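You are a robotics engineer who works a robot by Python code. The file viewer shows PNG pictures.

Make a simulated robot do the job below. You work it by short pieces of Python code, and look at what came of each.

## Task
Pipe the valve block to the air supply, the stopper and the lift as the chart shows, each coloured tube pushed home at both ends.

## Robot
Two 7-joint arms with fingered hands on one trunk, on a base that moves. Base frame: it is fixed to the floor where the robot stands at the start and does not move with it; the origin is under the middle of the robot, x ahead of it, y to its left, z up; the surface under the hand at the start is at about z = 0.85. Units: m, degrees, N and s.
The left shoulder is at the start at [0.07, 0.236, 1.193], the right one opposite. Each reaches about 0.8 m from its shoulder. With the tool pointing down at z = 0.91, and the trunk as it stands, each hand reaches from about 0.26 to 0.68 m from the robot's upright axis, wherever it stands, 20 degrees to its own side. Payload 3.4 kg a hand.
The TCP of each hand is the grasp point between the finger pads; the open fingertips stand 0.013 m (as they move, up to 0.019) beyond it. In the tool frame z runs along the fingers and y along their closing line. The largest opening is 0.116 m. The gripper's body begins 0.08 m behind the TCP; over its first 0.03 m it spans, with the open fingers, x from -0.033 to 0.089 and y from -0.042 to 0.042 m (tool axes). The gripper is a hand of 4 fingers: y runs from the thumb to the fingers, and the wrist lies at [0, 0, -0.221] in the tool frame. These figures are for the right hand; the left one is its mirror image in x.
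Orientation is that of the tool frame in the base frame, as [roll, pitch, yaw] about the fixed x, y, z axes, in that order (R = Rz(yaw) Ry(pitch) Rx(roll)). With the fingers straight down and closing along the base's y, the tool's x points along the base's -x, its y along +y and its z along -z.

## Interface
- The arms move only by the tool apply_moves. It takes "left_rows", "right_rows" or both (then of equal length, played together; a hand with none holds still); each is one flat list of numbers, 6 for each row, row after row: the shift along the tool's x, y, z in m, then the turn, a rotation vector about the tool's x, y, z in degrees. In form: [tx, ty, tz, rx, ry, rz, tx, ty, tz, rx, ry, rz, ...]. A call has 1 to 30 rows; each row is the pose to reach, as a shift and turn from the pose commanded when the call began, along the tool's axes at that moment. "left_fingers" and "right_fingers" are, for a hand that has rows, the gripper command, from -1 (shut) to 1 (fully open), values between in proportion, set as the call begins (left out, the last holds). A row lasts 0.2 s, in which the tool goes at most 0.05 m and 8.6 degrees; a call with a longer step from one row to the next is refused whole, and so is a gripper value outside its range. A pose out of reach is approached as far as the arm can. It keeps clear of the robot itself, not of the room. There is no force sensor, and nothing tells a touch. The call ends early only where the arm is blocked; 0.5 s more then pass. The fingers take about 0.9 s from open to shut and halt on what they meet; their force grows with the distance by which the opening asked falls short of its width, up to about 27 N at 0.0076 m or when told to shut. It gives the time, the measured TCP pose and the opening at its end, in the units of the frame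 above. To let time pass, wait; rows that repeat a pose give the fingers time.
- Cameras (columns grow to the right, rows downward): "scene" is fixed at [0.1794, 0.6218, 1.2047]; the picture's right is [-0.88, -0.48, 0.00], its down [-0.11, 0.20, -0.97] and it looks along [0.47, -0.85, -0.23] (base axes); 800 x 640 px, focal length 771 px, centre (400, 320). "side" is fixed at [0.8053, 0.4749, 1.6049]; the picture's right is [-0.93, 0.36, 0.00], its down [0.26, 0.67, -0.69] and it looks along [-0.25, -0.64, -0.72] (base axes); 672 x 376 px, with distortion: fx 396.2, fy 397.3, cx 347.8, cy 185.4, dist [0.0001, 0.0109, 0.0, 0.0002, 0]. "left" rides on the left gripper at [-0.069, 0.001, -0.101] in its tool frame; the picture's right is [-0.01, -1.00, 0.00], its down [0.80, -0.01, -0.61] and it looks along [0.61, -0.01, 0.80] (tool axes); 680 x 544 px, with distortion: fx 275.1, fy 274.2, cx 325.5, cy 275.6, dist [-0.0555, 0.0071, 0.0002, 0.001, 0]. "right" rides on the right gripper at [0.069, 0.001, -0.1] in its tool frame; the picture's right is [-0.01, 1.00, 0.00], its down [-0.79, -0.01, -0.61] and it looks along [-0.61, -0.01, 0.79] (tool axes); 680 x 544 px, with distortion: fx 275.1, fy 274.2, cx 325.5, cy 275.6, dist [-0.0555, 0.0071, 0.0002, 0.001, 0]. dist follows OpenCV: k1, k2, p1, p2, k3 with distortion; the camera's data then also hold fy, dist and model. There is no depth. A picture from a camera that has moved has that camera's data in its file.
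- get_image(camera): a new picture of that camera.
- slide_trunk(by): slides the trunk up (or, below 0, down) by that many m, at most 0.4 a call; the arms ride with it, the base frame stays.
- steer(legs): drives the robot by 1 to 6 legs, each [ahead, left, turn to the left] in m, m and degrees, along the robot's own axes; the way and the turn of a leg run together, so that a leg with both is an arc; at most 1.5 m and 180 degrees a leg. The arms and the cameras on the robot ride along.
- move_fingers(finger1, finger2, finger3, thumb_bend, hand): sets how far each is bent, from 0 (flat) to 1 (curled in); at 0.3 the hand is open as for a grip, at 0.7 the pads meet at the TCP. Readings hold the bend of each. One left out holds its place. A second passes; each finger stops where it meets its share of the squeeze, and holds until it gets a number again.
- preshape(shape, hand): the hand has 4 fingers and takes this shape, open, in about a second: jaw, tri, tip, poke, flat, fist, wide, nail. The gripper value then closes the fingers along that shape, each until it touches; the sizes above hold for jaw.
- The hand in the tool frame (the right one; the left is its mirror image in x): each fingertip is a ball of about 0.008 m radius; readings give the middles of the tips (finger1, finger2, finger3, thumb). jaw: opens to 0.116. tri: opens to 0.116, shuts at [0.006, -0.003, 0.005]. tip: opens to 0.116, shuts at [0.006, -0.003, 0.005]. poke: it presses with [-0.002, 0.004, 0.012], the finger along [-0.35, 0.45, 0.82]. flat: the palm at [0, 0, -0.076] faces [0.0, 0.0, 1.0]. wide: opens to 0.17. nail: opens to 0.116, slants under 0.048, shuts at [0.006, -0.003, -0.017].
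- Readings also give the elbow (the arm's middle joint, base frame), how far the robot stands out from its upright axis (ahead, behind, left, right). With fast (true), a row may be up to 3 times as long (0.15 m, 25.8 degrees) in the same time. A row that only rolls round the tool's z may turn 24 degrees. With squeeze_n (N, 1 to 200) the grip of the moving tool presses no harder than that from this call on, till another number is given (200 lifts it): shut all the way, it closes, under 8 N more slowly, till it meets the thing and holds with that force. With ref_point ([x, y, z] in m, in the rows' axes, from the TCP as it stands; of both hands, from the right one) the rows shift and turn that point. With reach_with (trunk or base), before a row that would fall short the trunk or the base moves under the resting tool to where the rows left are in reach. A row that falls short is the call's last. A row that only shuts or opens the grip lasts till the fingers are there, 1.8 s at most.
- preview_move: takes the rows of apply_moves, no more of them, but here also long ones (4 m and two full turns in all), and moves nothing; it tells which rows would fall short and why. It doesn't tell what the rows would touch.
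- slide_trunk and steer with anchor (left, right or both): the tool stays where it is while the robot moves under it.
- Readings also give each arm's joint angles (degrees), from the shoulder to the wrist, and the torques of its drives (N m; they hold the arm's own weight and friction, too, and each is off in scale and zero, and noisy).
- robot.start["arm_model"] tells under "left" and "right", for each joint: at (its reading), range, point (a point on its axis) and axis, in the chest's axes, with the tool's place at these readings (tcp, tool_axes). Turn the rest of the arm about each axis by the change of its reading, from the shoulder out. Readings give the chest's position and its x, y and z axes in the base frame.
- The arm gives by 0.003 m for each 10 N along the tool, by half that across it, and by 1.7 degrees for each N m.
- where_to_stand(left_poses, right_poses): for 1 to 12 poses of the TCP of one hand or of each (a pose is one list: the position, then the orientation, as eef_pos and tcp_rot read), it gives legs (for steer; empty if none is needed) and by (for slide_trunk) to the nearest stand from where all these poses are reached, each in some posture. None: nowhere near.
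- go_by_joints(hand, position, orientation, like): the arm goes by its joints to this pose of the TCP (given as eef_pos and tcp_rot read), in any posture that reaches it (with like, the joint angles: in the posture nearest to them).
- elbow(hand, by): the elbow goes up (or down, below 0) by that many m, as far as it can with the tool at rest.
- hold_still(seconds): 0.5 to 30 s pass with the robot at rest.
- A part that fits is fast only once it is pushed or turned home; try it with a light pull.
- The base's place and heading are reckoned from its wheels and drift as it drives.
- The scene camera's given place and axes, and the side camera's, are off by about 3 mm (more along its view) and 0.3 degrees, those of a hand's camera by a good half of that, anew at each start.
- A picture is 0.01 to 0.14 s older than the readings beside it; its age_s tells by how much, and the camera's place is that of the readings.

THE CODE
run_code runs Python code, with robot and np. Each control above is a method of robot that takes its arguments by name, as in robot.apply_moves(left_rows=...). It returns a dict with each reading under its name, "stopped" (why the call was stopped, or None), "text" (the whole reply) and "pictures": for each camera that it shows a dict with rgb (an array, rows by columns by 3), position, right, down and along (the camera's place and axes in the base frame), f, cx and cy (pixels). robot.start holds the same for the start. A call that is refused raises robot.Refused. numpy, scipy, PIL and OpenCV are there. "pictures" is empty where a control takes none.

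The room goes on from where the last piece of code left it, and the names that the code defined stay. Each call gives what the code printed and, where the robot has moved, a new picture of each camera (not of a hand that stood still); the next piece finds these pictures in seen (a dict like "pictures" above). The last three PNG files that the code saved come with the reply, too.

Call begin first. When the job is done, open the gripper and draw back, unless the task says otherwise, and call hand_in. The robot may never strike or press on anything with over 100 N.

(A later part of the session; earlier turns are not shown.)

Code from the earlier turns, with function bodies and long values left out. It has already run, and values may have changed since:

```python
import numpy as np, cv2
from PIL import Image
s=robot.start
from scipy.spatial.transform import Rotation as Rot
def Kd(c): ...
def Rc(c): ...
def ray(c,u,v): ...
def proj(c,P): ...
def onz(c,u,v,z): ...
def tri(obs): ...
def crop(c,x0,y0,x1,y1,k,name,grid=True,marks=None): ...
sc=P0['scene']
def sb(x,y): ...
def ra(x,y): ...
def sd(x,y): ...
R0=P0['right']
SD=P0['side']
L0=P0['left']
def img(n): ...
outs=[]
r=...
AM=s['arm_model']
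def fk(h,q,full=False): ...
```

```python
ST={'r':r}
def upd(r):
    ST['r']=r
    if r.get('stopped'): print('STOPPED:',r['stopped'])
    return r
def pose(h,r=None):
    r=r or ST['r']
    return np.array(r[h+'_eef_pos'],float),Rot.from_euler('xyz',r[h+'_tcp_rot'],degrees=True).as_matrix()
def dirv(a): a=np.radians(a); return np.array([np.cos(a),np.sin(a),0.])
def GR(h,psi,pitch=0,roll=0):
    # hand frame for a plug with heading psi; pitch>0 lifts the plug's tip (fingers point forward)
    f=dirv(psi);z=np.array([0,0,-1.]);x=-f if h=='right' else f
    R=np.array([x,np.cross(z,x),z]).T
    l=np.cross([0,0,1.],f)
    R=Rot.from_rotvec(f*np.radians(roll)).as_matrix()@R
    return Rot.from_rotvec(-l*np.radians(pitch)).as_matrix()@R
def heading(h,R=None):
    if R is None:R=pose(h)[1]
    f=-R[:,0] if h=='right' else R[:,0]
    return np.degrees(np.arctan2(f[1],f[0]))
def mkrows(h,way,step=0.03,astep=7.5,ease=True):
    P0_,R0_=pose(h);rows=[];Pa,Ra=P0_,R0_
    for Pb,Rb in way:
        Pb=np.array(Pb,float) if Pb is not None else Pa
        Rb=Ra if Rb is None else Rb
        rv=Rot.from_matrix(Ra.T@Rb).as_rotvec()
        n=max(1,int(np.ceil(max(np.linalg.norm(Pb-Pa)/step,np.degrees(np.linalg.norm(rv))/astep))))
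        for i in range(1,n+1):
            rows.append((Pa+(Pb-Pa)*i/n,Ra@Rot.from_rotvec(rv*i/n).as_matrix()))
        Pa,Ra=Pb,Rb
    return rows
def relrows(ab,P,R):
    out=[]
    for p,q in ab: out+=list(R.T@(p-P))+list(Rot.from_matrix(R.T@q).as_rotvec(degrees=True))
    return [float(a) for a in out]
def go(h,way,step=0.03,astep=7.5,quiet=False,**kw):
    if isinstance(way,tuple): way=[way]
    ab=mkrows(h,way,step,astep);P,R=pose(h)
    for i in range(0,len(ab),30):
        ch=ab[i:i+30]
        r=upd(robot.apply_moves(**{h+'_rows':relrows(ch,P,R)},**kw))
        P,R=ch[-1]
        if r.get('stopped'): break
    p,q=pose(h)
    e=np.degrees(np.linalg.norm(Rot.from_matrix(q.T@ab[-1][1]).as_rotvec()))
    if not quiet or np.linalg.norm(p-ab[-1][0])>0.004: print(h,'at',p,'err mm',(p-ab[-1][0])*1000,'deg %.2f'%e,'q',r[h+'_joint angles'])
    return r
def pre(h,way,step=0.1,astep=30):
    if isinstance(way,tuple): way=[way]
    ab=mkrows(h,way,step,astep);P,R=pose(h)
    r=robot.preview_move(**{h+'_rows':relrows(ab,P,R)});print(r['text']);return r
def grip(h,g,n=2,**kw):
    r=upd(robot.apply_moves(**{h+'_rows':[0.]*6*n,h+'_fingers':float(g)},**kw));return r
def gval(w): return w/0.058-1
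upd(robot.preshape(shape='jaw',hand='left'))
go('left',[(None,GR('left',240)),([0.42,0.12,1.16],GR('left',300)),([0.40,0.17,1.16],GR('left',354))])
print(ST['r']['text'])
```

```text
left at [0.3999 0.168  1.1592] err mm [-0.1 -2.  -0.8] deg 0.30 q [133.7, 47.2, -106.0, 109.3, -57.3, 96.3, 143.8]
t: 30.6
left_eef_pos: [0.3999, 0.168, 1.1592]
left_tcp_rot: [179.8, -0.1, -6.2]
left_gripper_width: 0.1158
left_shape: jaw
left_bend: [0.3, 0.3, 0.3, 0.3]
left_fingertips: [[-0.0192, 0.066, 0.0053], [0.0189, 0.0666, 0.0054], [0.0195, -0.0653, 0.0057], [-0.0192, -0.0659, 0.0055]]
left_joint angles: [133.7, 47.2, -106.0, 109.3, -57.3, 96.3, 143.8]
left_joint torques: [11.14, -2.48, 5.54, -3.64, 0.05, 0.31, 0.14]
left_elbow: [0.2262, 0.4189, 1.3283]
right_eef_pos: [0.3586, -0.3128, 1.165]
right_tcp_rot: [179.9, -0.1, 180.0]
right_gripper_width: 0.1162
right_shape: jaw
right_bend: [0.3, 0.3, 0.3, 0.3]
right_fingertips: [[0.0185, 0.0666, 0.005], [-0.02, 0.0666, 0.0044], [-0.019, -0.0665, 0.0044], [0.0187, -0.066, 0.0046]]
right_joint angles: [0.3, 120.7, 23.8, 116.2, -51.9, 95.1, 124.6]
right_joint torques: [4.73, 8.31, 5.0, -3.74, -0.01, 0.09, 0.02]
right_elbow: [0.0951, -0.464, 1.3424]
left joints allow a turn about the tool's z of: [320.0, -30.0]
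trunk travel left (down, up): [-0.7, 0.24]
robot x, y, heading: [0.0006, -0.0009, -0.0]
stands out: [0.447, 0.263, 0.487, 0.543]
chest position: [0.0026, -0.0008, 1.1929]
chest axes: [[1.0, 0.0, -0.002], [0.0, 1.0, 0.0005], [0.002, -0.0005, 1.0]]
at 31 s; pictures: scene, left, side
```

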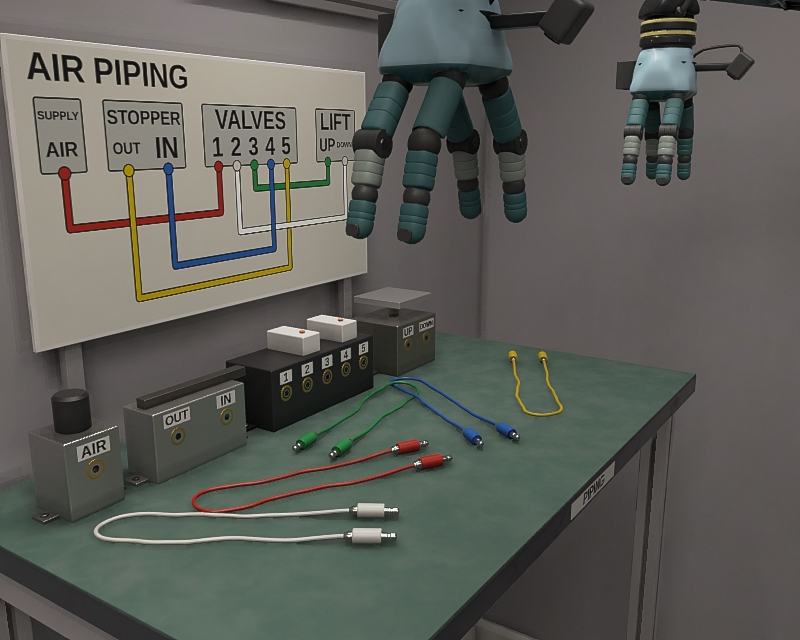

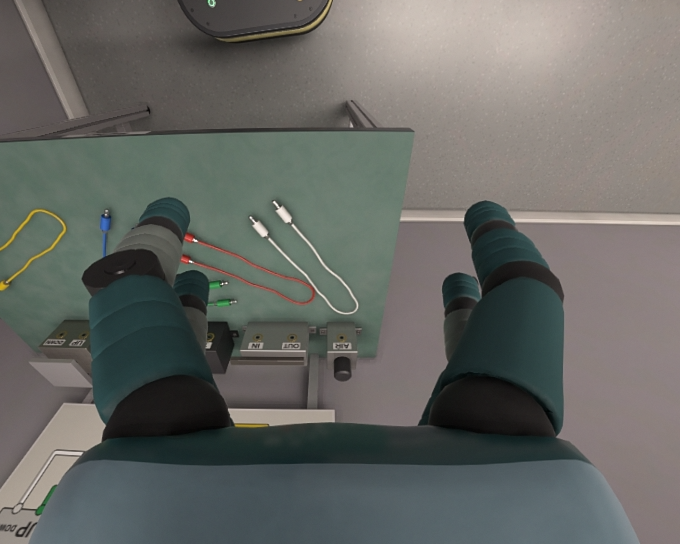

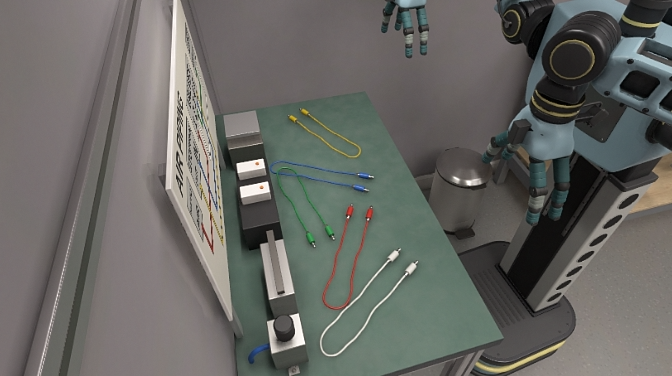

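```python
r=upd(robot.steer(legs=[[0.08,0,-5.7],[0.15,-0.11,0]]))
print(r['text'])
```

```text
t: 33.9
left_eef_pos: [0.6334, -0.0022, 1.1582]
left_tcp_rot: [180.0, -0.1, -12.0]
left_gripper_width: 0.1158
left_shape: jaw
left_bend: [0.3, 0.3, 0.3, 0.3]
left_fingertips: [[-0.0192, 0.066, 0.0053], [0.0189, 0.0666, 0.0054], [0.0195, -0.0653, 0.0057], [-0.0192, -0.0659, 0.0055]]
left_joint angles: [133.6, 47.0, -106.1, 109.0, -57.3, 96.5, 143.6]
left_joint torques: [10.56, -1.87, 5.67, -2.98, 0.08, 0.28, 0.11]
left_elbow: [0.4843, 0.2626, 1.3305]
right_eef_pos: [0.5423, -0.4797, 1.1665]
right_tcp_rot: [180.0, -0.1, 174.0]
right_gripper_width: 0.1162
right_shape: jaw
right_bend: [0.3, 0.3, 0.3, 0.3]
right_fingertips: [[0.0185, 0.0666, 0.005], [-0.02, 0.0666, 0.0044], [-0.019, -0.0665, 0.0044], [0.0187, -0.066, 0.0046]]
right_joint angles: [0.3, 120.7, 23.8, 116.2, -51.9, 95.1, 124.5]
right_joint torques: [4.9, 8.05, 4.86, -3.52, 0.03, 0.14, 0.06]
right_elbow: [0.2661, -0.6003, 1.3443]
trunk travel left (down, up): [-0.7, 0.24]
robot x, y, heading: [0.2197, -0.1279, -5.8]
stands out: [0.449, 0.263, 0.486, 0.543]
chest position: [0.2209, -0.1309, 1.193]
chest axes: [[0.9946, -0.1035, -0.0023], [0.1035, 0.9946, 0.0006], [0.0022, -0.0008, 1.0]]
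at 34 s; pictures: scene, right, left, side
```

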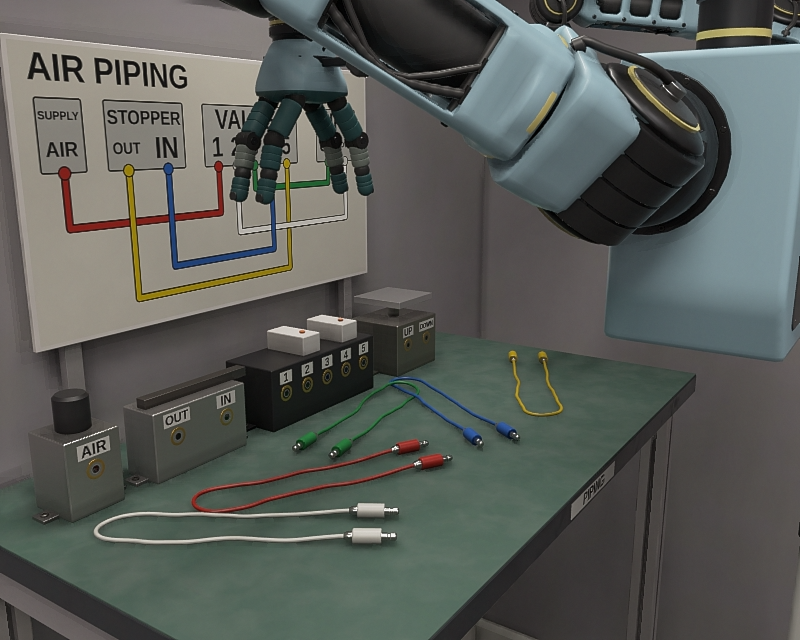

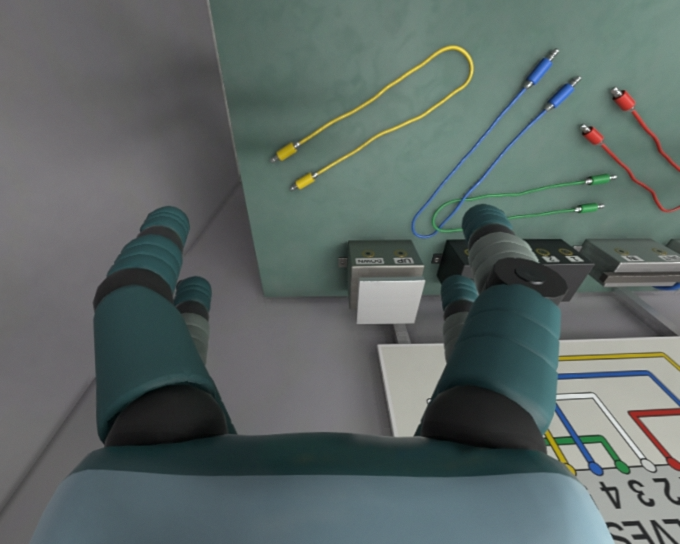

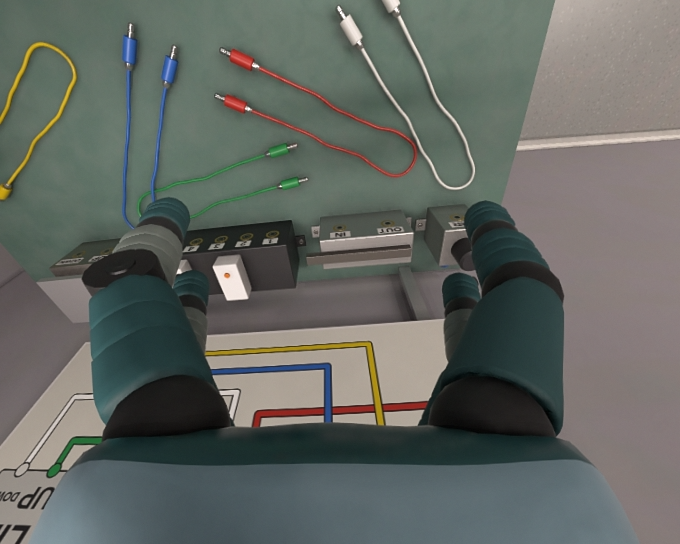

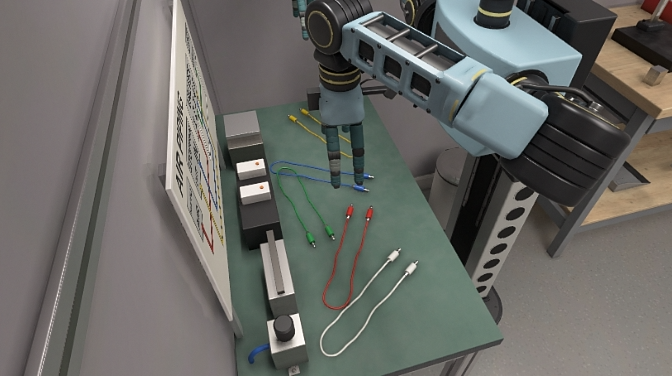

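```python
go('left',([0.58,0.15,1.08],GR('left',-20)))
PSI=-5.7
go('right',[([0.60,-0.36,1.05],GR('right',PSI)),([0.66,-0.22,0.97],None),([0.665,-0.2,0.92],None)])
c=img('right')
crop(c,150,100,530,440,4,'a.png')
```

```text
left at [0.5795 0.1493 1.0791] err mm [-0.5 -0.7 -0.9] deg 0.17 q [131.8, 86.5, -109.3, 131.3, -72.9, 105.0, 122.5]
right at [ 0.6361 -0.2686  0.9981] err mm [-28.9 -68.6  78.1] deg 0.50 q [-65.8, 146.4, 68.1, 108.5, -73.2, 76.1, 158.5]
at 39 s; pictures: scene, right, left, side, a.png
```

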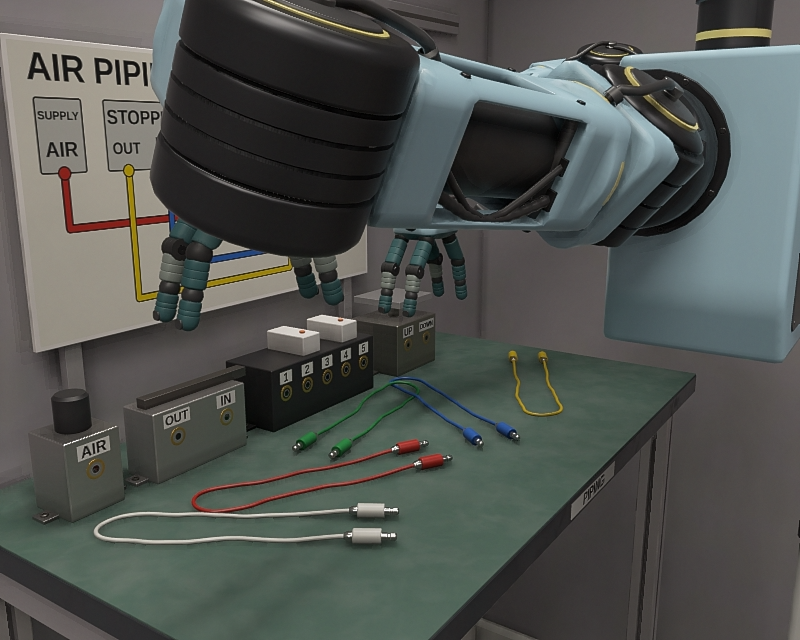

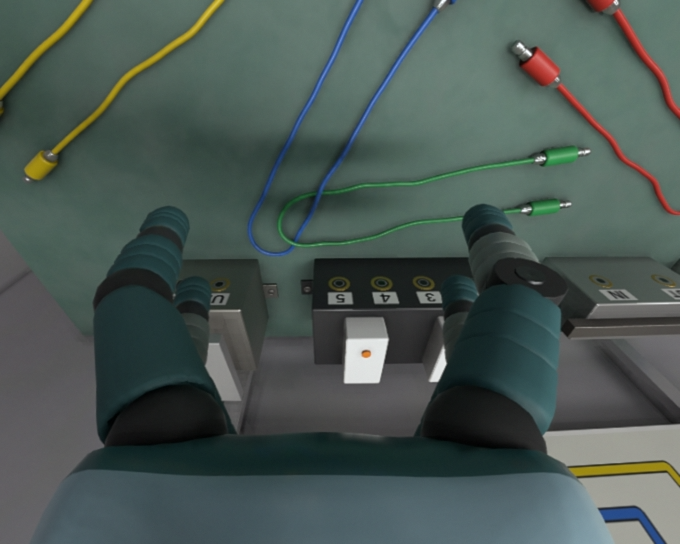

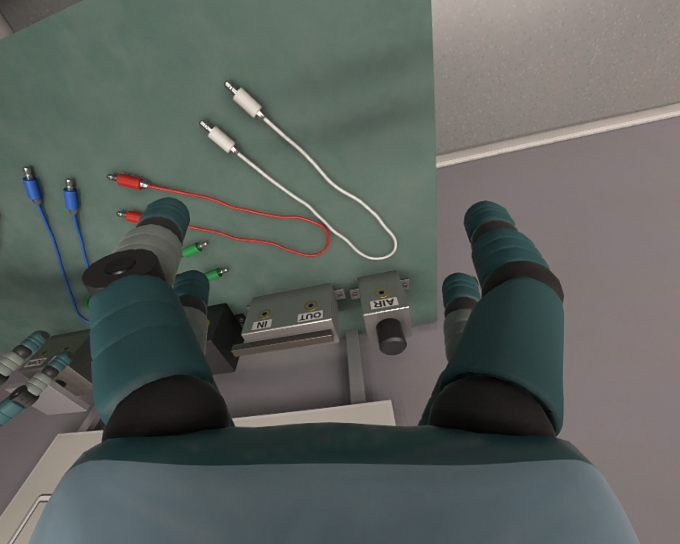

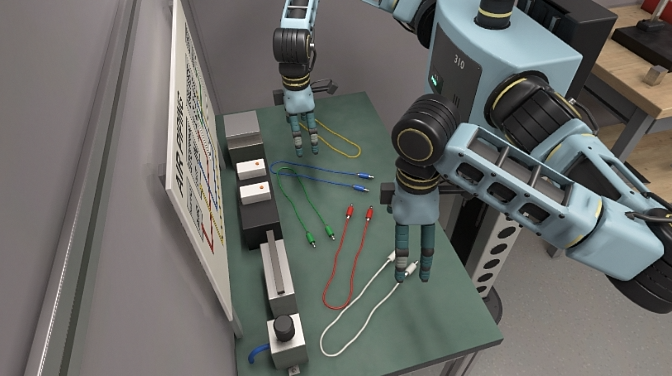

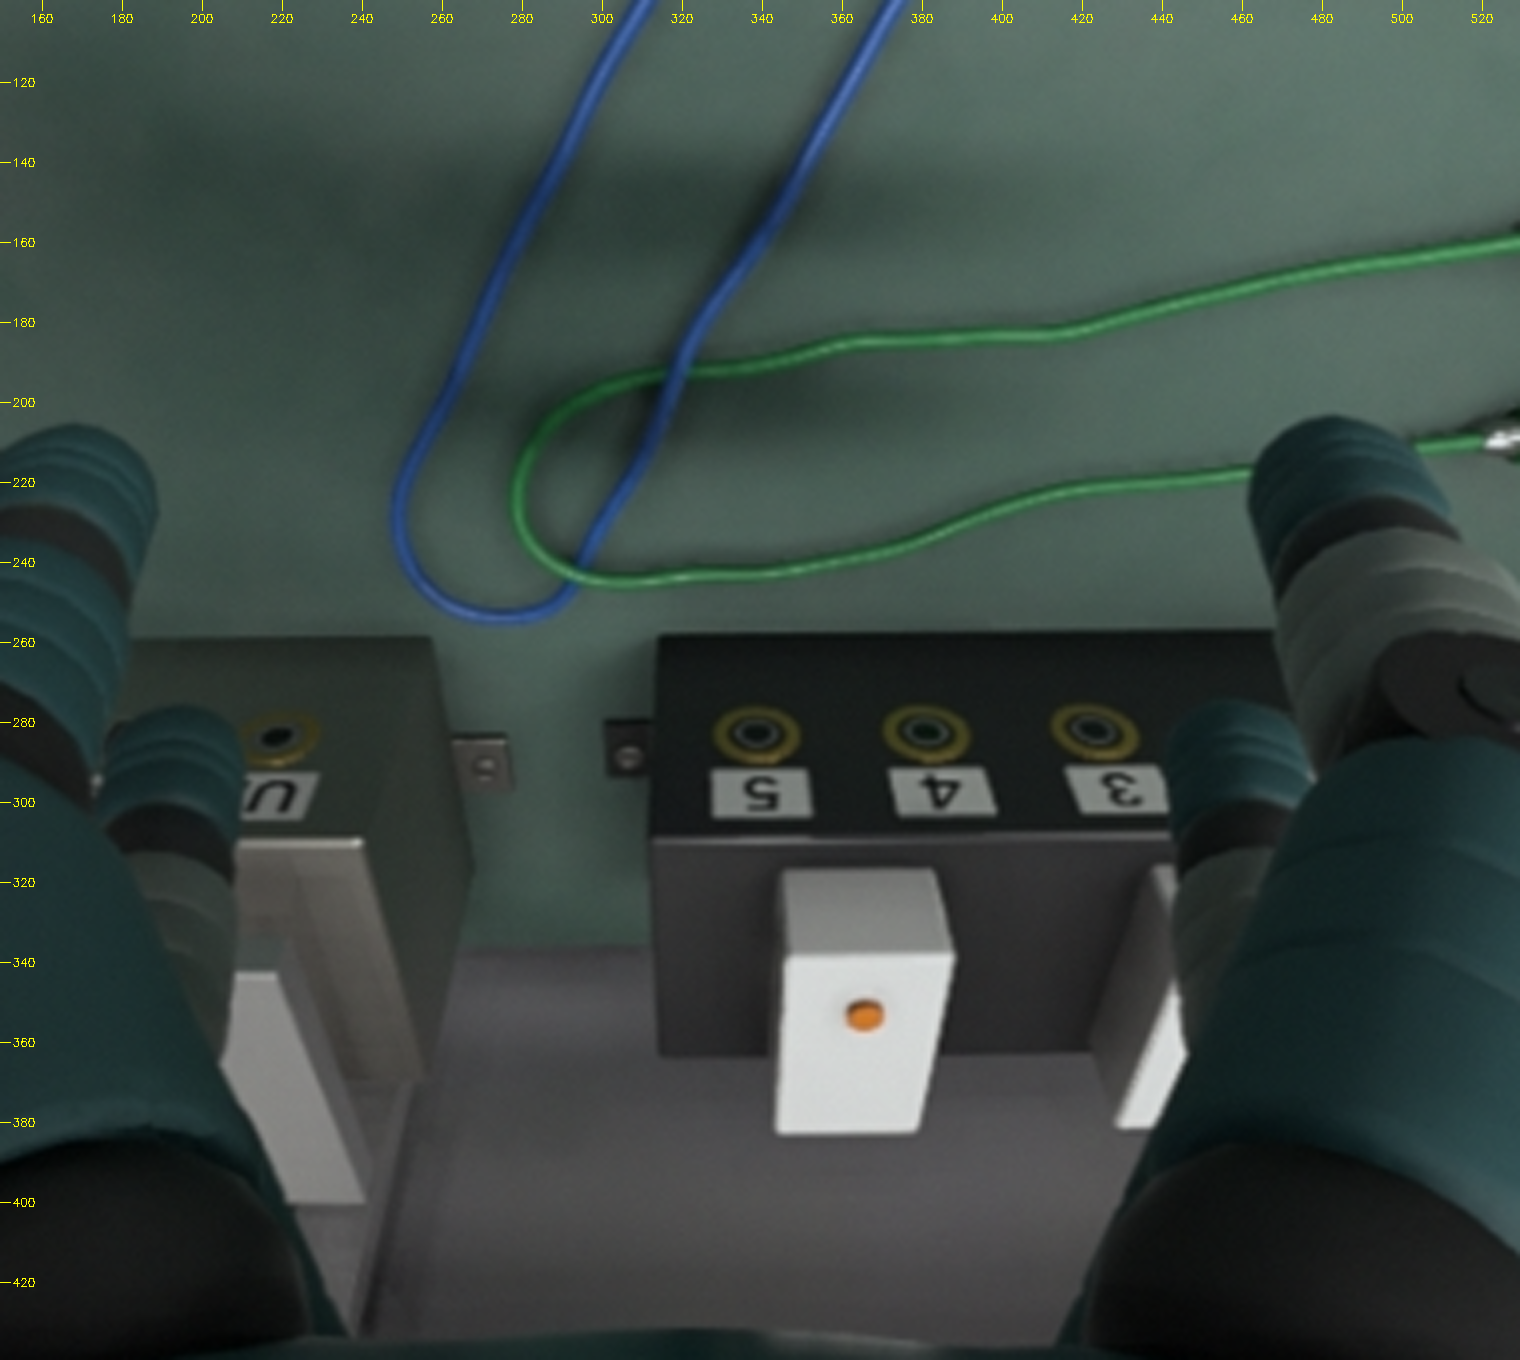

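```python
from scipy.optimize import least_squares
def chest(r=None):
    r=r or ST['r'];return np.array(r['chest position']),np.array(r['chest axes']).T
def fkw(h,q):
    c,C=chest();P,R,pts,_=fk(h,q,True);return c+C@P,C@R,c+pts@C.T
for h in ('left','right'):
    P,R,pts=fkw(h,ST['r'][h+'_joint angles']);print(P,pose(h)[0],pts[3],ST['r'][h+'_elbow'])
def ik(h,P,R,q0,w=1e-4):
    rg=np.array(AM[h]['range']);q0=np.clip(q0,rg[:,0]+1,rg[:,1]-1)
    def f(q):
        p,r_,_=fkw(h,q)
        return np.r_[(p-P)*10,Rot.from_matrix(R.T@r_).as_rotvec(),w*(q-q0)]
    o=least_squares(f,q0,bounds=(rg[:,0],rg[:,1]))
    return o.x,np.linalg.norm(o.fun[:6])
rng=np.random.default_rng(0)
rg=np.array(AM['right']['range'])
for i in range(16):
    q,e=ik('right',np.array([0.62,-0.27,1.0]),GR('right',PSI),rng.uniform(rg[:,0],rg[:,1]))
    if e<0.01: print(q.round(0),fkw('right',q)[2][3],'margin',np.minimum(q-rg[:,0],rg[:,1]-q).min().round(0))
```

```text
[0.5756 0.1515 1.0798] [0.5781 0.1501 1.0787] [0.377  0.366  1.2129] [0.3757, 0.3631, 1.216]
[ 0.6333 -0.2677  0.9984] [ 0.6361 -0.2686  0.9981] [ 0.4732 -0.5214  1.2825] [0.473, -0.5244, 1.2816]
[ 146.   11. -147.  112.  -35.   49.  138.] [ 0.4299 -0.4235  1.4037] margin 0.0
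[-60. 147.  62. 112. -69.  72. 159.] [ 0.4646 -0.5189  1.3039] margin 0.0
[  64.   31.  -57.  112. -105.  115.  161.] [ 0.4789 -0.5113  1.0998] margin 0.0
[  64.   31.  -57.  112.   75. -115.  -19.] [ 0.4789 -0.5113  1.1   ] margin 0.0
[-60. 147.  62. 112. -69.  72. 159.] [ 0.4645 -0.5189  1.3041] margin 0.0
[-60. 147.  62. 112. -69.  72. 159.] [ 0.4646 -0.5189  1.3039] margin 0.0
at 39 s; pictures: none, as the robot has not moved
```

```python
Pt=np.array([0.55,-0.42,1.12])
go('right',[([0.60,-0.33,1.08],None),(Pt,None)],right_fingers=-0.4)
for q0 in ([110,45,-100,120,120,-95,-40],[90,60,-90,120,110,-95,-40],[130,50,-110,120,120,-90,-40]):
    q,e=ik('right',Pt,GR('right',PSI),np.array(q0,float));print(q.round(0),e,fkw('right',q)[2][3])
q,e=ik('right',Pt,GR('right',PSI),np.array([130,50,-110,120,120,-90,-40],float))
def eul(R): return [float(a) for a in Rot.from_matrix(R).as_euler('xyz',degrees=True)]
try:
    r=upd(robot.go_by_joints(hand='right',position=list(Pt),orientation=eul(GR('right',PSI)),like=[float(a) for a in q]));print(r['text'])
except robot.Refused as e: print('refused',e)
```

```text
right at [ 0.55   -0.4205  1.1202] err mm [ 0.  -0.5  0.2] deg 0.10 q [-37.9, 112.0, 63.0, 123.5, -62.6, 98.0, 142.5]
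[ 121.   70.  -95.  123.  113. -105.  -35.] 1.3401444189626642e-05 [ 0.3415 -0.6246  1.2545]
[ 107.   69.  -79.  123.  110. -109.  -33.] 8.064701600803333e-06 [ 0.352  -0.6253  1.234 ]
[ 136.   69. -111.  123.  116. -100.  -37.] 1.0807533590255151e-05 [ 0.3308 -0.6215  1.2765]
t: 46.3
left_eef_pos: [0.578, 0.1498, 1.08]
left_tcp_rot: [180.0, 0.1, -20.1]
left_gripper_width: 0.1158
left_shape: jaw
left_bend: [0.3, 0.3, 0.3, 0.3]
left_fingertips: [[-0.0192, 0.066, 0.0053], [0.0189, 0.0666, 0.0054], [0.0195, -0.0653, 0.0057], [-0.0192, -0.0659, 0.0055]]
left_joint angles: [127.9, 86.6, -105.2, 131.3, -73.0, 105.4, 122.6]
left_joint torques: [6.12, -4.32, 5.37, -1.27, 0.05, 0.25, 0.16]
left_elbow: [0.3783, 0.3655, 1.2121]
right_eef_pos: [0.5494, -0.4208, 1.1209]
right_tcp_rot: [-179.9, 0.0, 174.4]
right_gripper_width: 0.0335
right_shape: jaw
right_bend: [0.58, 0.58, 0.58, 0.58]
right_fingertips: [[0.0196, 0.0251, 0.0052], [-0.0197, 0.0255, 0.0052], [-0.0193, -0.0245, 0.0046], [0.0192, -0.0249, 0.0048]]
right_joint angles: [131.0, 69.1, -104.8, 123.3, 114.9, -101.9, -35.4]
right_joint torques: [5.89, -5.93, 5.51, -2.11, 0.01, 0.04, 0.08]
right_elbow: [0.3366, -0.6273, 1.2713]
trunk travel left (down, up): [-0.7, 0.24]
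robot x, y, heading: [0.2197, -0.1279, -5.8]
stands out: [0.41, 0.263, 0.573, 0.549]
chest position: [0.2192, -0.1302, 1.1922]
chest axes: [[0.9946, -0.1035, -0.0018], [0.1035, 0.9946, -0.0002], [0.0018, 0.0, 1.0]]
at 46 s; pictures: scene, right, side
```

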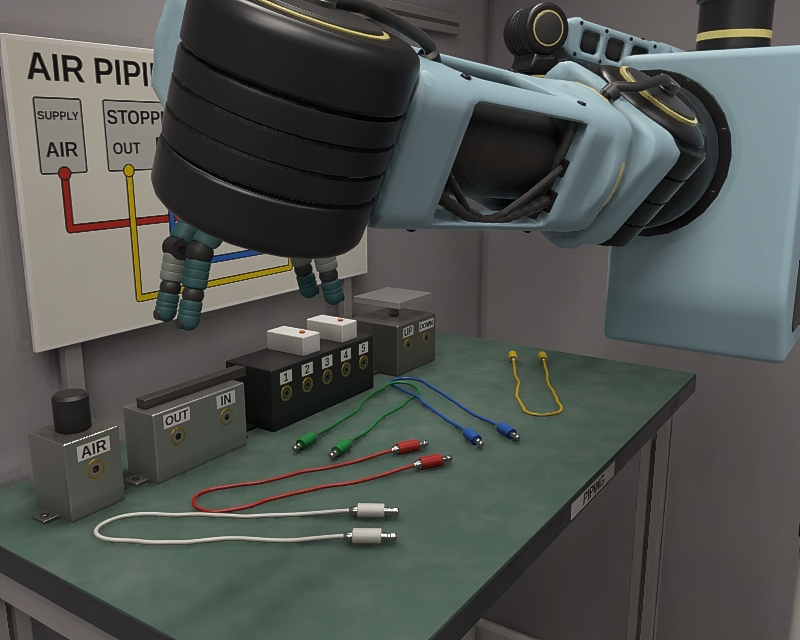

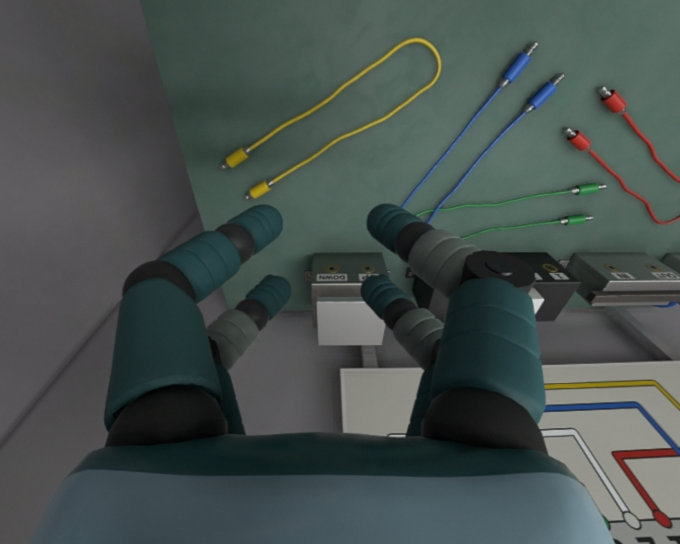

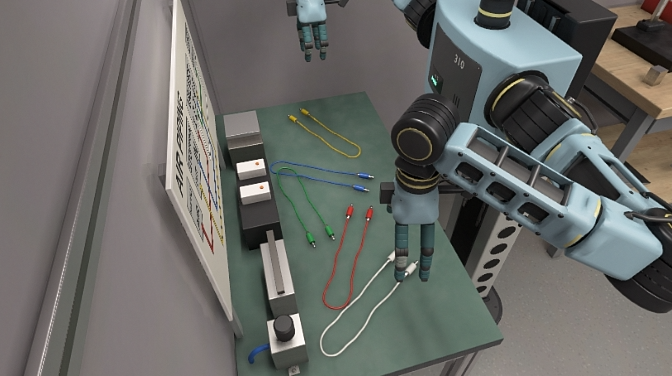

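```python
def snap(h):
    r=robot.get_image(camera=h);c=dict(r['pictures'][h])
    if h in('left','right'):
        rr=r if h+'_eef_pos' in r else ST['r']
        c['P'],c['R']=pose(h,rr);c['tips']=np.array(rr[h+'_fingertips'])
    c['h']=h
    return c
SV=[]
n_=dirv(PSI);l_=dirv(PSI+90)
grip('right',1)
for P,ps,pi in [([0.62,-0.40,0.99],PSI,0),([0.655,-0.40,0.91],PSI,0),([0.66,-0.32,0.91],PSI+15,0),([0.665,-0.24,0.91],PSI,0),([0.67,-0.19,0.91],PSI,0),([0.675,-0.13,0.91],PSI,0),([0.63,-0.16,0.93],PSI,20),([0.66,-0.19,0.99],PSI,0),([0.65,-0.25,0.94],PSI+30,0),([0.66,-0.13,0.94],PSI-30,0)]:
    go('right',(P,GR('right',ps,pi)));SV.append(snap('right'))
print(robot.get_image(camera='right').keys())
crop(SV[4],150,150,530,420,4,'a.png')
Image.fromarray(np.vstack([np.hstack([SV[i*3+j]['rgb'] for j in range(3)]) for i in range(3)])).save('b.png')
```

```text
right at [ 0.6196 -0.4001  0.9888] err mm [-0.4 -0.1 -1.2] deg 0.10 q [113.7, 58.2, -113.6, 115.5, 99.9, -82.0, -36.1]
right at [ 0.6558 -0.3995  0.9118] err mm [0.8 0.5 1.8] deg 0.10 q [103.1, 51.0, -116.6, 105.0, 94.0, -72.2, -38.8]
right at [ 0.6597 -0.321   0.9105] err mm [-0.3 -1.   0.5] deg 0.25 q [102.3, 38.5, -114.9, 103.9, 95.2, -71.1, -42.6]
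right at [ 0.665  -0.2385  0.9099] err mm [ 0.   1.5 -0.1] deg 0.14 q [99.8, 24.2, -112.1, 96.9, 97.2, -71.2, -20.4]
right at [ 0.6706 -0.1918  0.9099] err mm [ 0.6 -1.8 -0.1] deg 0.37 q [98.5, 15.5, -110.6, 90.7, 98.2, -71.4, -18.1]
right at [ 0.675  -0.1309  0.9101] err mm [ 0.  -0.9  0.1] deg 0.17 q [97.6, 3.7, -109.3, 80.3, 101.0, -73.0, -16.5]
right at [ 0.6294 -0.1576  0.9304] err mm [-0.6  2.4  0.4] deg 0.22 q [109.1, 11.3, -115.0, 113.0, 78.7, -67.1, 14.2]
right at [ 0.6604 -0.1901  0.9908] err mm [ 0.4 -0.1  0.8] deg 0.45 q [107.8, 17.8, -106.6, 94.8, 106.1, -78.1, -17.8]
right at [ 0.6507 -0.2516  0.9387] err mm [ 0.7 -1.6 -1.3] deg 0.40 q [103.5, 28.9, -110.4, 103.1, 98.6, -73.9, -48.9]
right at [ 0.6596 -0.1285  0.9387] err mm [-0.4  1.5 -1.3] deg 0.22 q [101.5, 5.1, -108.8, 85.5, 103.3, -73.5, 16.3]
dict_keys(['stopped', 'text', 'taken', 'pictures'])
at 61 s; pictures: scene, right, side, a.png
```

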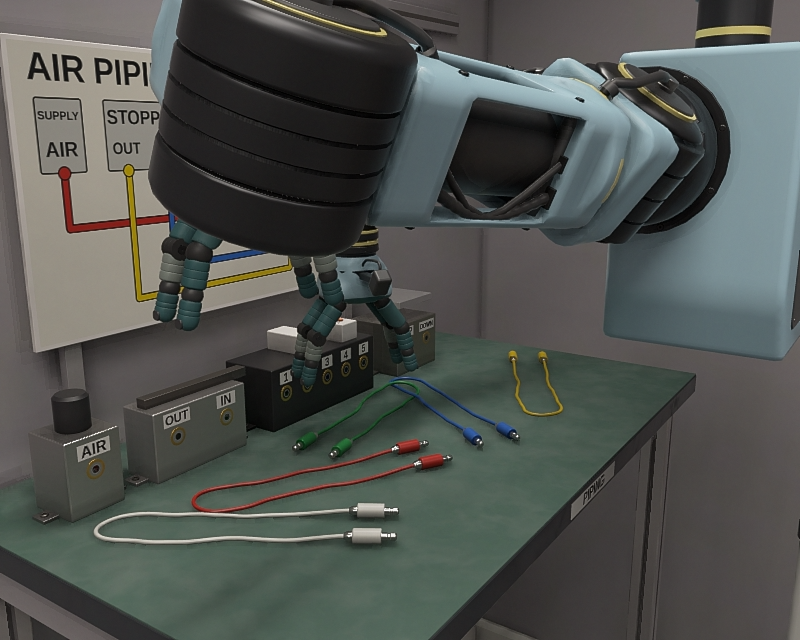

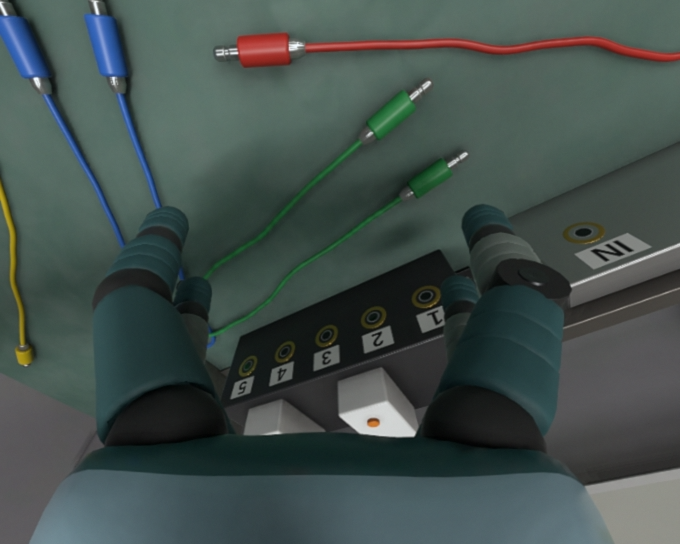

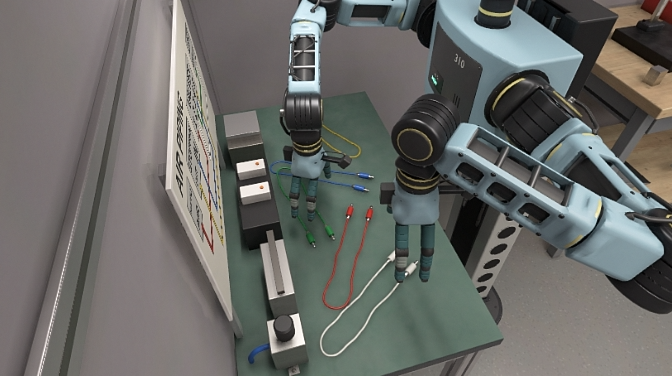

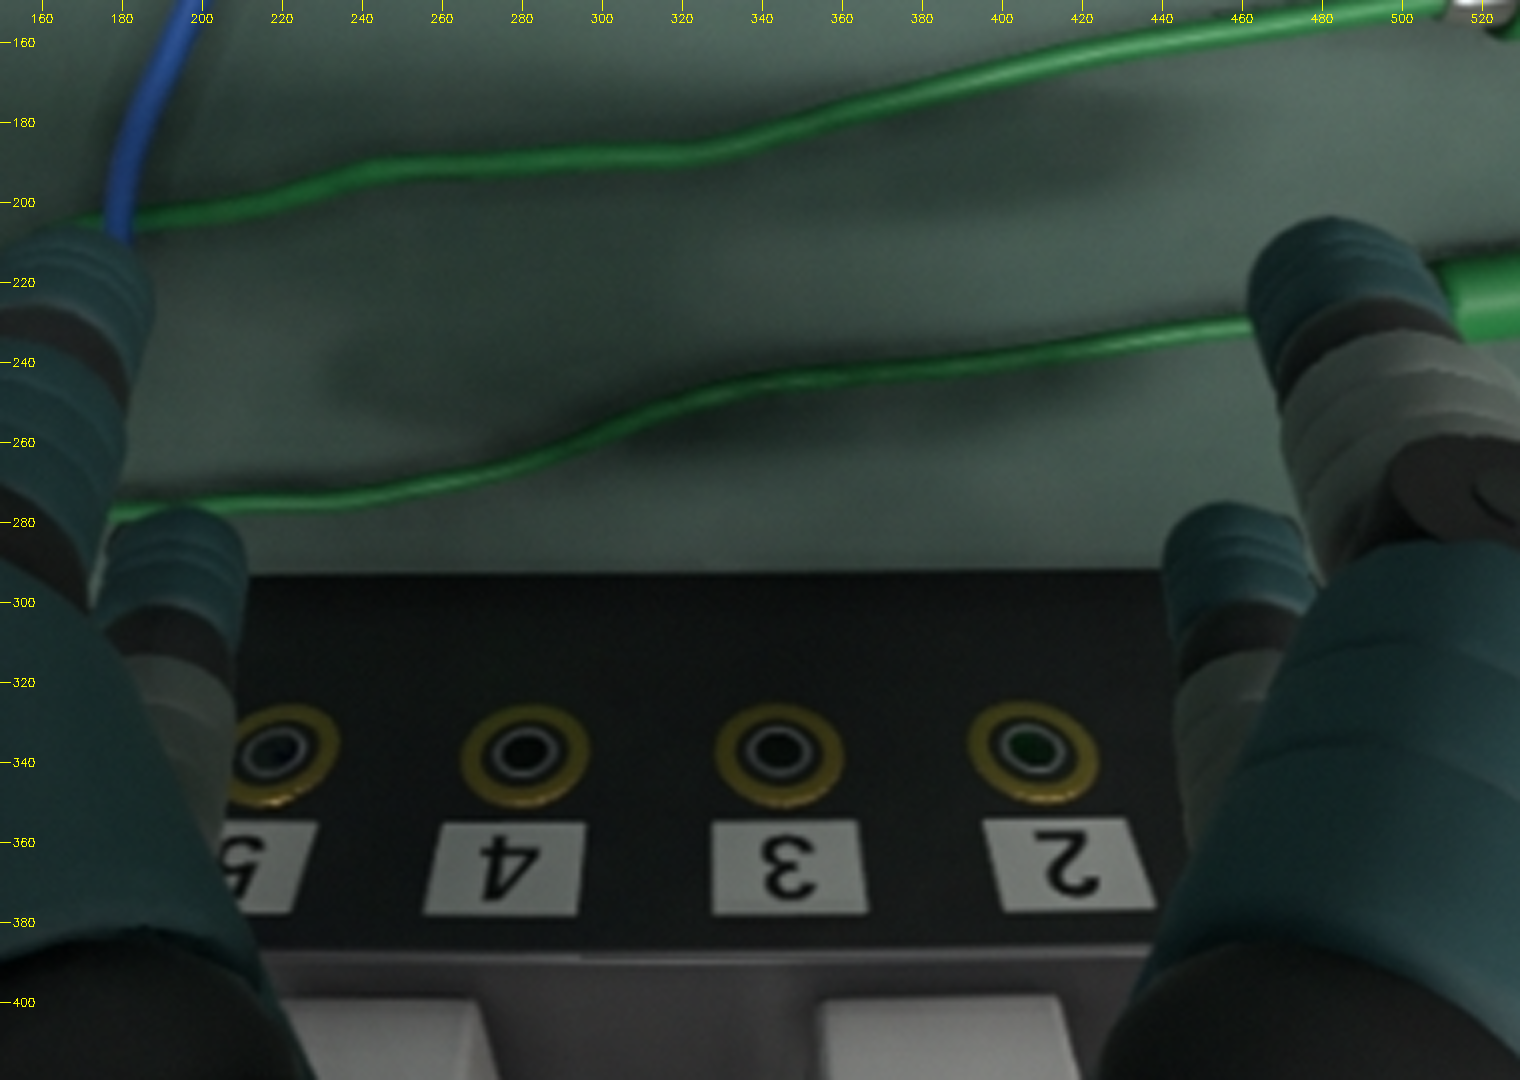

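```python
PORT={'V1':[0.7404,-0.1056,0.8975],'V2':[0.7362,-0.1455,0.8975],'V3':[0.7323,-0.1849,0.8975],'V4':[0.7282,-0.2243,0.8975],'V5':[0.7245,-0.2637,0.8975],'UP':[0.7135,-0.3759,0.8975],'DOWN':[0.7084,-0.4276,0.8975],'IN':[0.751,-0.003,0.8975],'OUT':[0.758,0.066,0.8975],'AIR':[0.767,0.165,0.8975]}
PORT={k:np.array(v) for k,v in PORT.items()}
ez=np.array([0,0,1.])
def warp(c,O,ax,ay,hx,hy,res):
    xs=np.arange(-hx,hx+res/2,res);ys=np.arange(-hy,hy+res/2,res)
    X,Y=np.meshgrid(xs,ys);Pw=O+X[...,None]*ax+Y[...,None]*ay
    uv=proj(c,Pw.reshape(-1,3)).reshape(*X.shape,2).astype(np.float32)
    return cv2.remap(np.ascontiguousarray(c['rgb']),uv[...,0],uv[...,1],cv2.INTER_CUBIC),xs,ys
def ring(c,O,hs=0.02):
    res=0.00025
    w,xs,ys=warp(c,O,-l_,-ez,hs,hs,res);f=w.astype(np.float32)
    y=((f[...,0]+f[...,1])/2-f[...,2])
    t=np.arange(-0.0125,0.01251,res);rr=np.hypot(*np.meshgrid(t,t))
    T=cv2.GaussianBlur(((rr>0.007)&(rr<0.0098)).astype(np.float32),(0,0),2)
    m=cv2.matchTemplate(y,T,cv2.TM_CCOEFF_NORMED);_,sc_,_,(i,j)=cv2.minMaxLoc(m)
    if 0<i<m.shape[1]-1 and 0<j<m.shape[0]-1:
        di=(m[j,i-1]-m[j,i+1])/2/(m[j,i-1]-2*m[j,i]+m[j,i+1]);dj=(m[j-1,i]-m[j+1,i])/2/(m[j-1,i]-2*m[j,i]+m[j+1,i])
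    else: di=dj=0;sc_=0
    k=(len(t)-1)/2
    Pw=O-l_*(xs[0]+(i+di+k)*res)-ez*(ys[0]+(j+dj+k)*res)
    return Pw,proj(c,Pw)[0],sc_,w
OB=[];tiles=[]
for vi,c in enumerate(SV):
    for k,O in PORT.items():
        uv=proj(c,O)[0]
        if (O-c['position'])@c['along']>0.05 and 20<uv[0]<660 and 20<uv[1]<420:
            Pw,uv,sc_,w=ring(c,O)
            if sc_>0.7:
                OB.append((vi,k,uv,sc_));tiles.append(w);print(vi,k,(Pw-O)*1000,'%.2f'%sc_)
while len(tiles)%8: tiles.append(tiles[0]*0)
Image.fromarray(np.vstack([np.hstack(tiles[i:i+8]) for i in range(0,len(tiles),8)])).save('a.png')
for c in SV[:4]: print(c['R'].T@(c['position']-c['P']),(c['R'].T@Rc(c)).ravel())
```

```text
0 UP [-0.379  -3.7969  6.9631] 0.88
0 DOWN [-0.1575 -1.578   6.9181] 0.87
1 UP [-0.341  -3.4169  6.6489] 0.92
1 DOWN [-0.0416 -0.4164  6.6351] 0.90
2 V5 [-0.4771 -4.7796  5.2195] 0.93
3 V3 [-0.2824 -2.8295  5.6191] 0.94
3 V4 [-0.121  -1.2126  5.7535] 0.94
3 V5 [0.0469 0.4702 5.5574] 0.94
4 V2 [-0.3448 -3.4546  4.6443] 0.94
4 V3 [-0.2122 -2.1257  4.6319] 0.95
4 V4 [-0.0697 -0.6985  4.7759] 0.95
4 V5 [0.0614 0.6156 4.6592] 0.80
4 UP [0.4353 4.3609 4.5677] 0.89
5 V1 [-0.1171 -1.1728  3.9023] 0.95
5 V2 [0.0787 0.7884 4.0773] 0.95
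5 V3 [0.2298 2.302  4.0744] 0.95
6 V1 [-0.182  -1.8237  2.5628] 0.94
6 V2 [-0.0747 -0.7482  2.6199] 0.94
6 V3 [-0.0097 -0.097   2.5518] 0.94
6 V4 [0.0701 0.7022 2.5493] 0.94
6 DOWN [0.5022 5.031  1.8181] 0.86
7 V1 [-0.3204 -3.2096  6.7368] 0.86
7 V2 [-0.1715 -1.7178  7.1918] 0.87
7 V3 [-0.054  -0.5409  7.3259] 0.88
8 V1 [-0.6493 -6.5055  6.1916] 0.84
8 V2 [-0.5148 -5.1575  6.4418] 0.87
8 V3 [-0.3981 -3.9881  6.4355] 0.90
8 V4 [-0.285  -2.8552  6.6431] 0.91
8 V5 [-0.1461 -1.4641  6.3763] 0.93
8 UP [0.2222 2.2261 6.2076] 0.93
9 V1 [-0.104  -1.0424  5.6408] 0.92
9 V2 [0.0878 0.8798 5.8541] 0.93
9 V3 [0.222  2.2242 5.8934] 0.90
9 V4 [0.3727 3.7342 6.0441] 0.89
9 V5 [0.4904 4.9136 5.9131] 0.85
[ 0.0681  0.0008 -0.1006] [-0.0081 -0.796  -0.6053  1.     -0.0075 -0.0035 -0.0018 -0.6053  0.796 ]
[ 0.0675  0.0004 -0.1014] [-0.0079 -0.7952 -0.6063  1.     -0.0069 -0.004  -0.001  -0.6063  0.7952]
[ 0.0684  0.0016 -0.0992] [-0.0099 -0.7954 -0.606   1.     -0.0076 -0.0064  0.0005 -0.606   0.7954]
[ 0.0674  0.0007 -0.1006] [-0.0101 -0.7952 -0.6063  0.9999 -0.0072 -0.0072  0.0014 -0.6064  0.7952]
at 61 s; pictures: a.png
```

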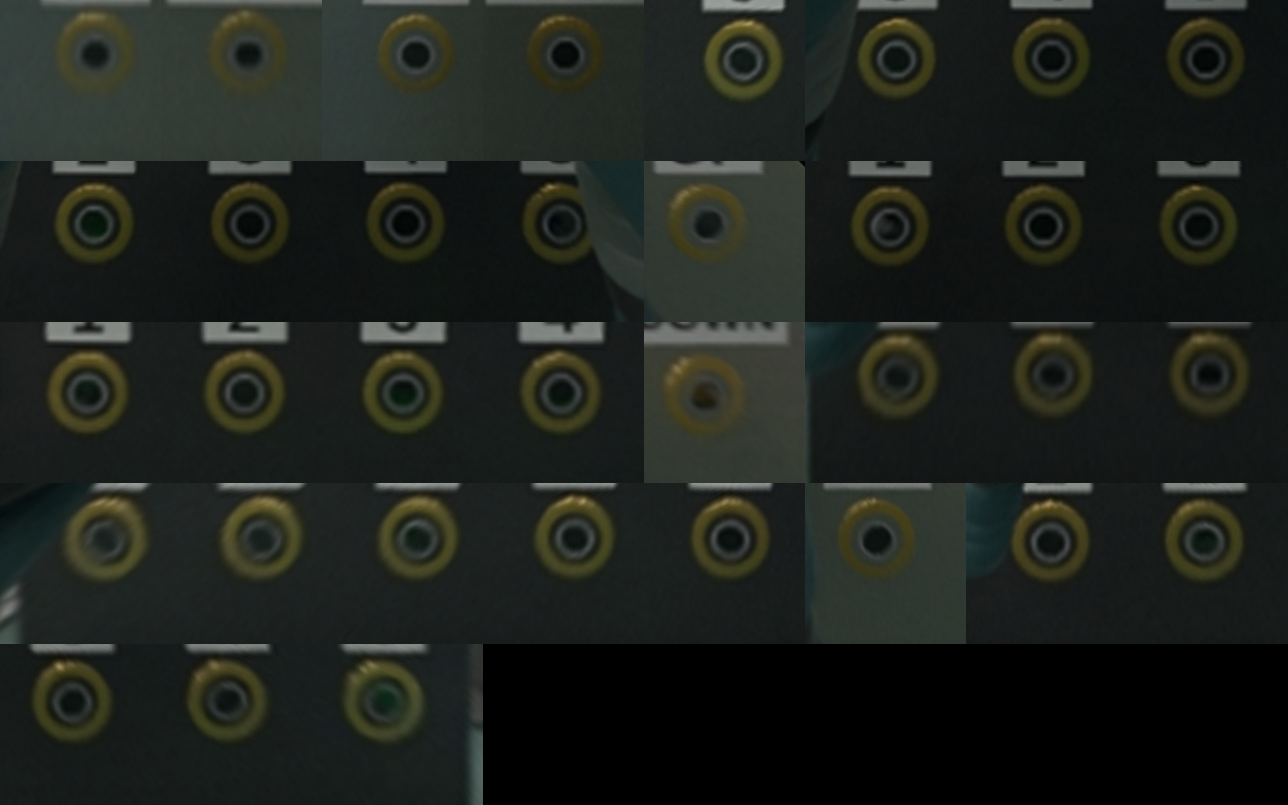

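```python
def corr(c,x):
    d=dict(c);R=Rc(c);d['position']=c['position']+R@x[:3];R2=R@Rot.from_rotvec(x[3:6]).as_matrix()
    d['right'],d['down'],d['along']=R2[:,0],R2[:,1],R2[:,2];return d
def BA(views,obs,sp=0.0005,sr=0.08,verbose=True):
    keys=sorted({o[1] for o in obs});nv=len(views)
    def un(x): return x[:6],x[6:6+6*nv].reshape(nv,6),x[6+6*nv:].reshape(-1,3)
    def f(x):
        m,v,p=un(x);cs=[corr(c,m+v[i]) for i,c in enumerate(views)]
        res=[(proj(cs[o[0]],p[keys.index(o[1])])[0]-o[2])/0.3 for o in obs]
        return np.r_[np.ravel(res),m[:3]/0.002,m[3:]/np.radians(0.2),(v[:,:3]/sp).ravel(),(v[:,3:]/np.radians(sr)).ravel()]
    x0=np.r_[np.zeros(6+6*nv),np.ravel([PORT[k] for k in keys])]
    o=least_squares(f,x0,x_scale=0.001,loss='soft_l1');m,v,p=un(o.x)
    sd_=np.sqrt(np.diag(np.linalg.inv(o.jac.T@o.jac)))
    if verbose:
        print('mount',m[:3]*1000,np.degrees(m[3:]),'sd',sd_[:3]*1000,np.degrees(sd_[3:6]));print('views mm',v[:,:3]*1000);print('px rms',np.sqrt(np.mean(o.fun[:2*len(obs)]**2))*.3)
        for k,a in zip(keys,p): print(k,a,'n %.4f l %.4f'%(a@n_,a@l_))
    return m,dict(zip(keys,p))
MR,pp=BA(SV,OB)
print(robot.get_image(camera='right')['text'],robot.get_image(camera='right')['taken'])
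```

```text
mount [-0.2228 -1.7628  0.1963] [-0.0123  0.0196 -0.1705] sd [1.0839 1.3762 1.436 ] [0.1431 0.15   0.1414]
views mm [[ 0.2083  0.3026 -0.0432]
 [-0.2611 -0.4853  0.1053]
 [ 0.1411  0.0683 -0.0521]
 [-0.3815 -0.3768 -0.1203]
 [ 1.1754  0.1114  0.0124]
 [-0.3168  0.2498 -0.3884]
 [ 0.1269  0.2179  0.0381]
 [-0.1069  0.1847  0.038 ]
 [-0.13   -0.3235  0.2629]
 [ 0.1102 -0.21    0.1092]]
px rms 0.04655482046928049
DOWN [ 0.7141 -0.4304  0.8957] n 0.7533 l -0.3574
UP [ 0.7186 -0.3788  0.8961] n 0.7527 l -0.3055
V1 [ 0.7442 -0.1064  0.8964] n 0.7511 l -0.0319
V2 [ 0.7406 -0.146   0.8962] n 0.7514 l -0.0717
V3 [ 0.737  -0.1857  0.8961] n 0.7519 l -0.1116
V4 [ 0.7333 -0.2255  0.8961] n 0.7520 l -0.1516
V5 [ 0.7295 -0.2653  0.8961] n 0.7522 l -0.1916
taken
at 61 s; pictures: none, as the robot has not moved
```

```python
PORT.update(pp);PSI=-5.35;n_=dirv(PSI);l_=dirv(PSI+90)
MO={'right':MR,'left':np.zeros(6)}
def snapc(h):
    c=snap(h)
    return corr(c,MO[h]) if h in MO else c
GV=[corr(SV[9],MR),corr(SV[5],MR)]
go('right',[([0.65,-0.10,0.95],GR('right',30)),([0.66,-0.05,0.95],GR('right',85))]);GV.append(snapc('right'))
go('right',([0.65,-0.09,0.93],GR('right',85)),right_fingers=-0.3);GV.append(snapc('right'))
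ex=np.array([1.,0,0]);ey=np.array([0,1.,0])
def top(c,O,hs=0.06,res=0.0002,psi=0,lab=True):
    # picture up = heading psi, picture right = to the right of it
    w,xs,ys=warp(c,np.array(O,float),dirv(psi-90),-dirv(psi),hs,hs,res);w=w.copy()
    if lab:
        for t in np.arange(-np.floor(hs*100)/100,hs,0.01):
            i=int(round((t+hs)/res));cv2.line(w,(i,0),(i,8),(255,255,0));cv2.line(w,(0,i),(8,i),(255,255,0))
            cv2.putText(w,'%d'%round(t*1000),(i-8,20),0,.35,(255,255,0));cv2.putText(w,'%d'%round(-t*1000),(10,i+4),0,.35,(255,255,0))
    return w
Image.fromarray(np.vstack([np.hstack([top(GV[2*j+i],[0.665,-0.075,0.857]) for i in range(2)]) for j in range(2)])).save('a.png')
```

```text
right at [ 0.6588 -0.0495  0.9506] err mm [-1.2  0.5  0.6] deg 0.20 q [95.9, -9.3, -100.8, 69.5, 99.3, -81.0, -103.4]
right at [ 0.6513 -0.09    0.929 ] err mm [ 1.3  0.  -1. ] deg 0.37 q [96.1, -0.9, -103.8, 80.3, 98.5, -77.6, -101.4]
at 66 s; pictures: scene, right, side, a.png
```

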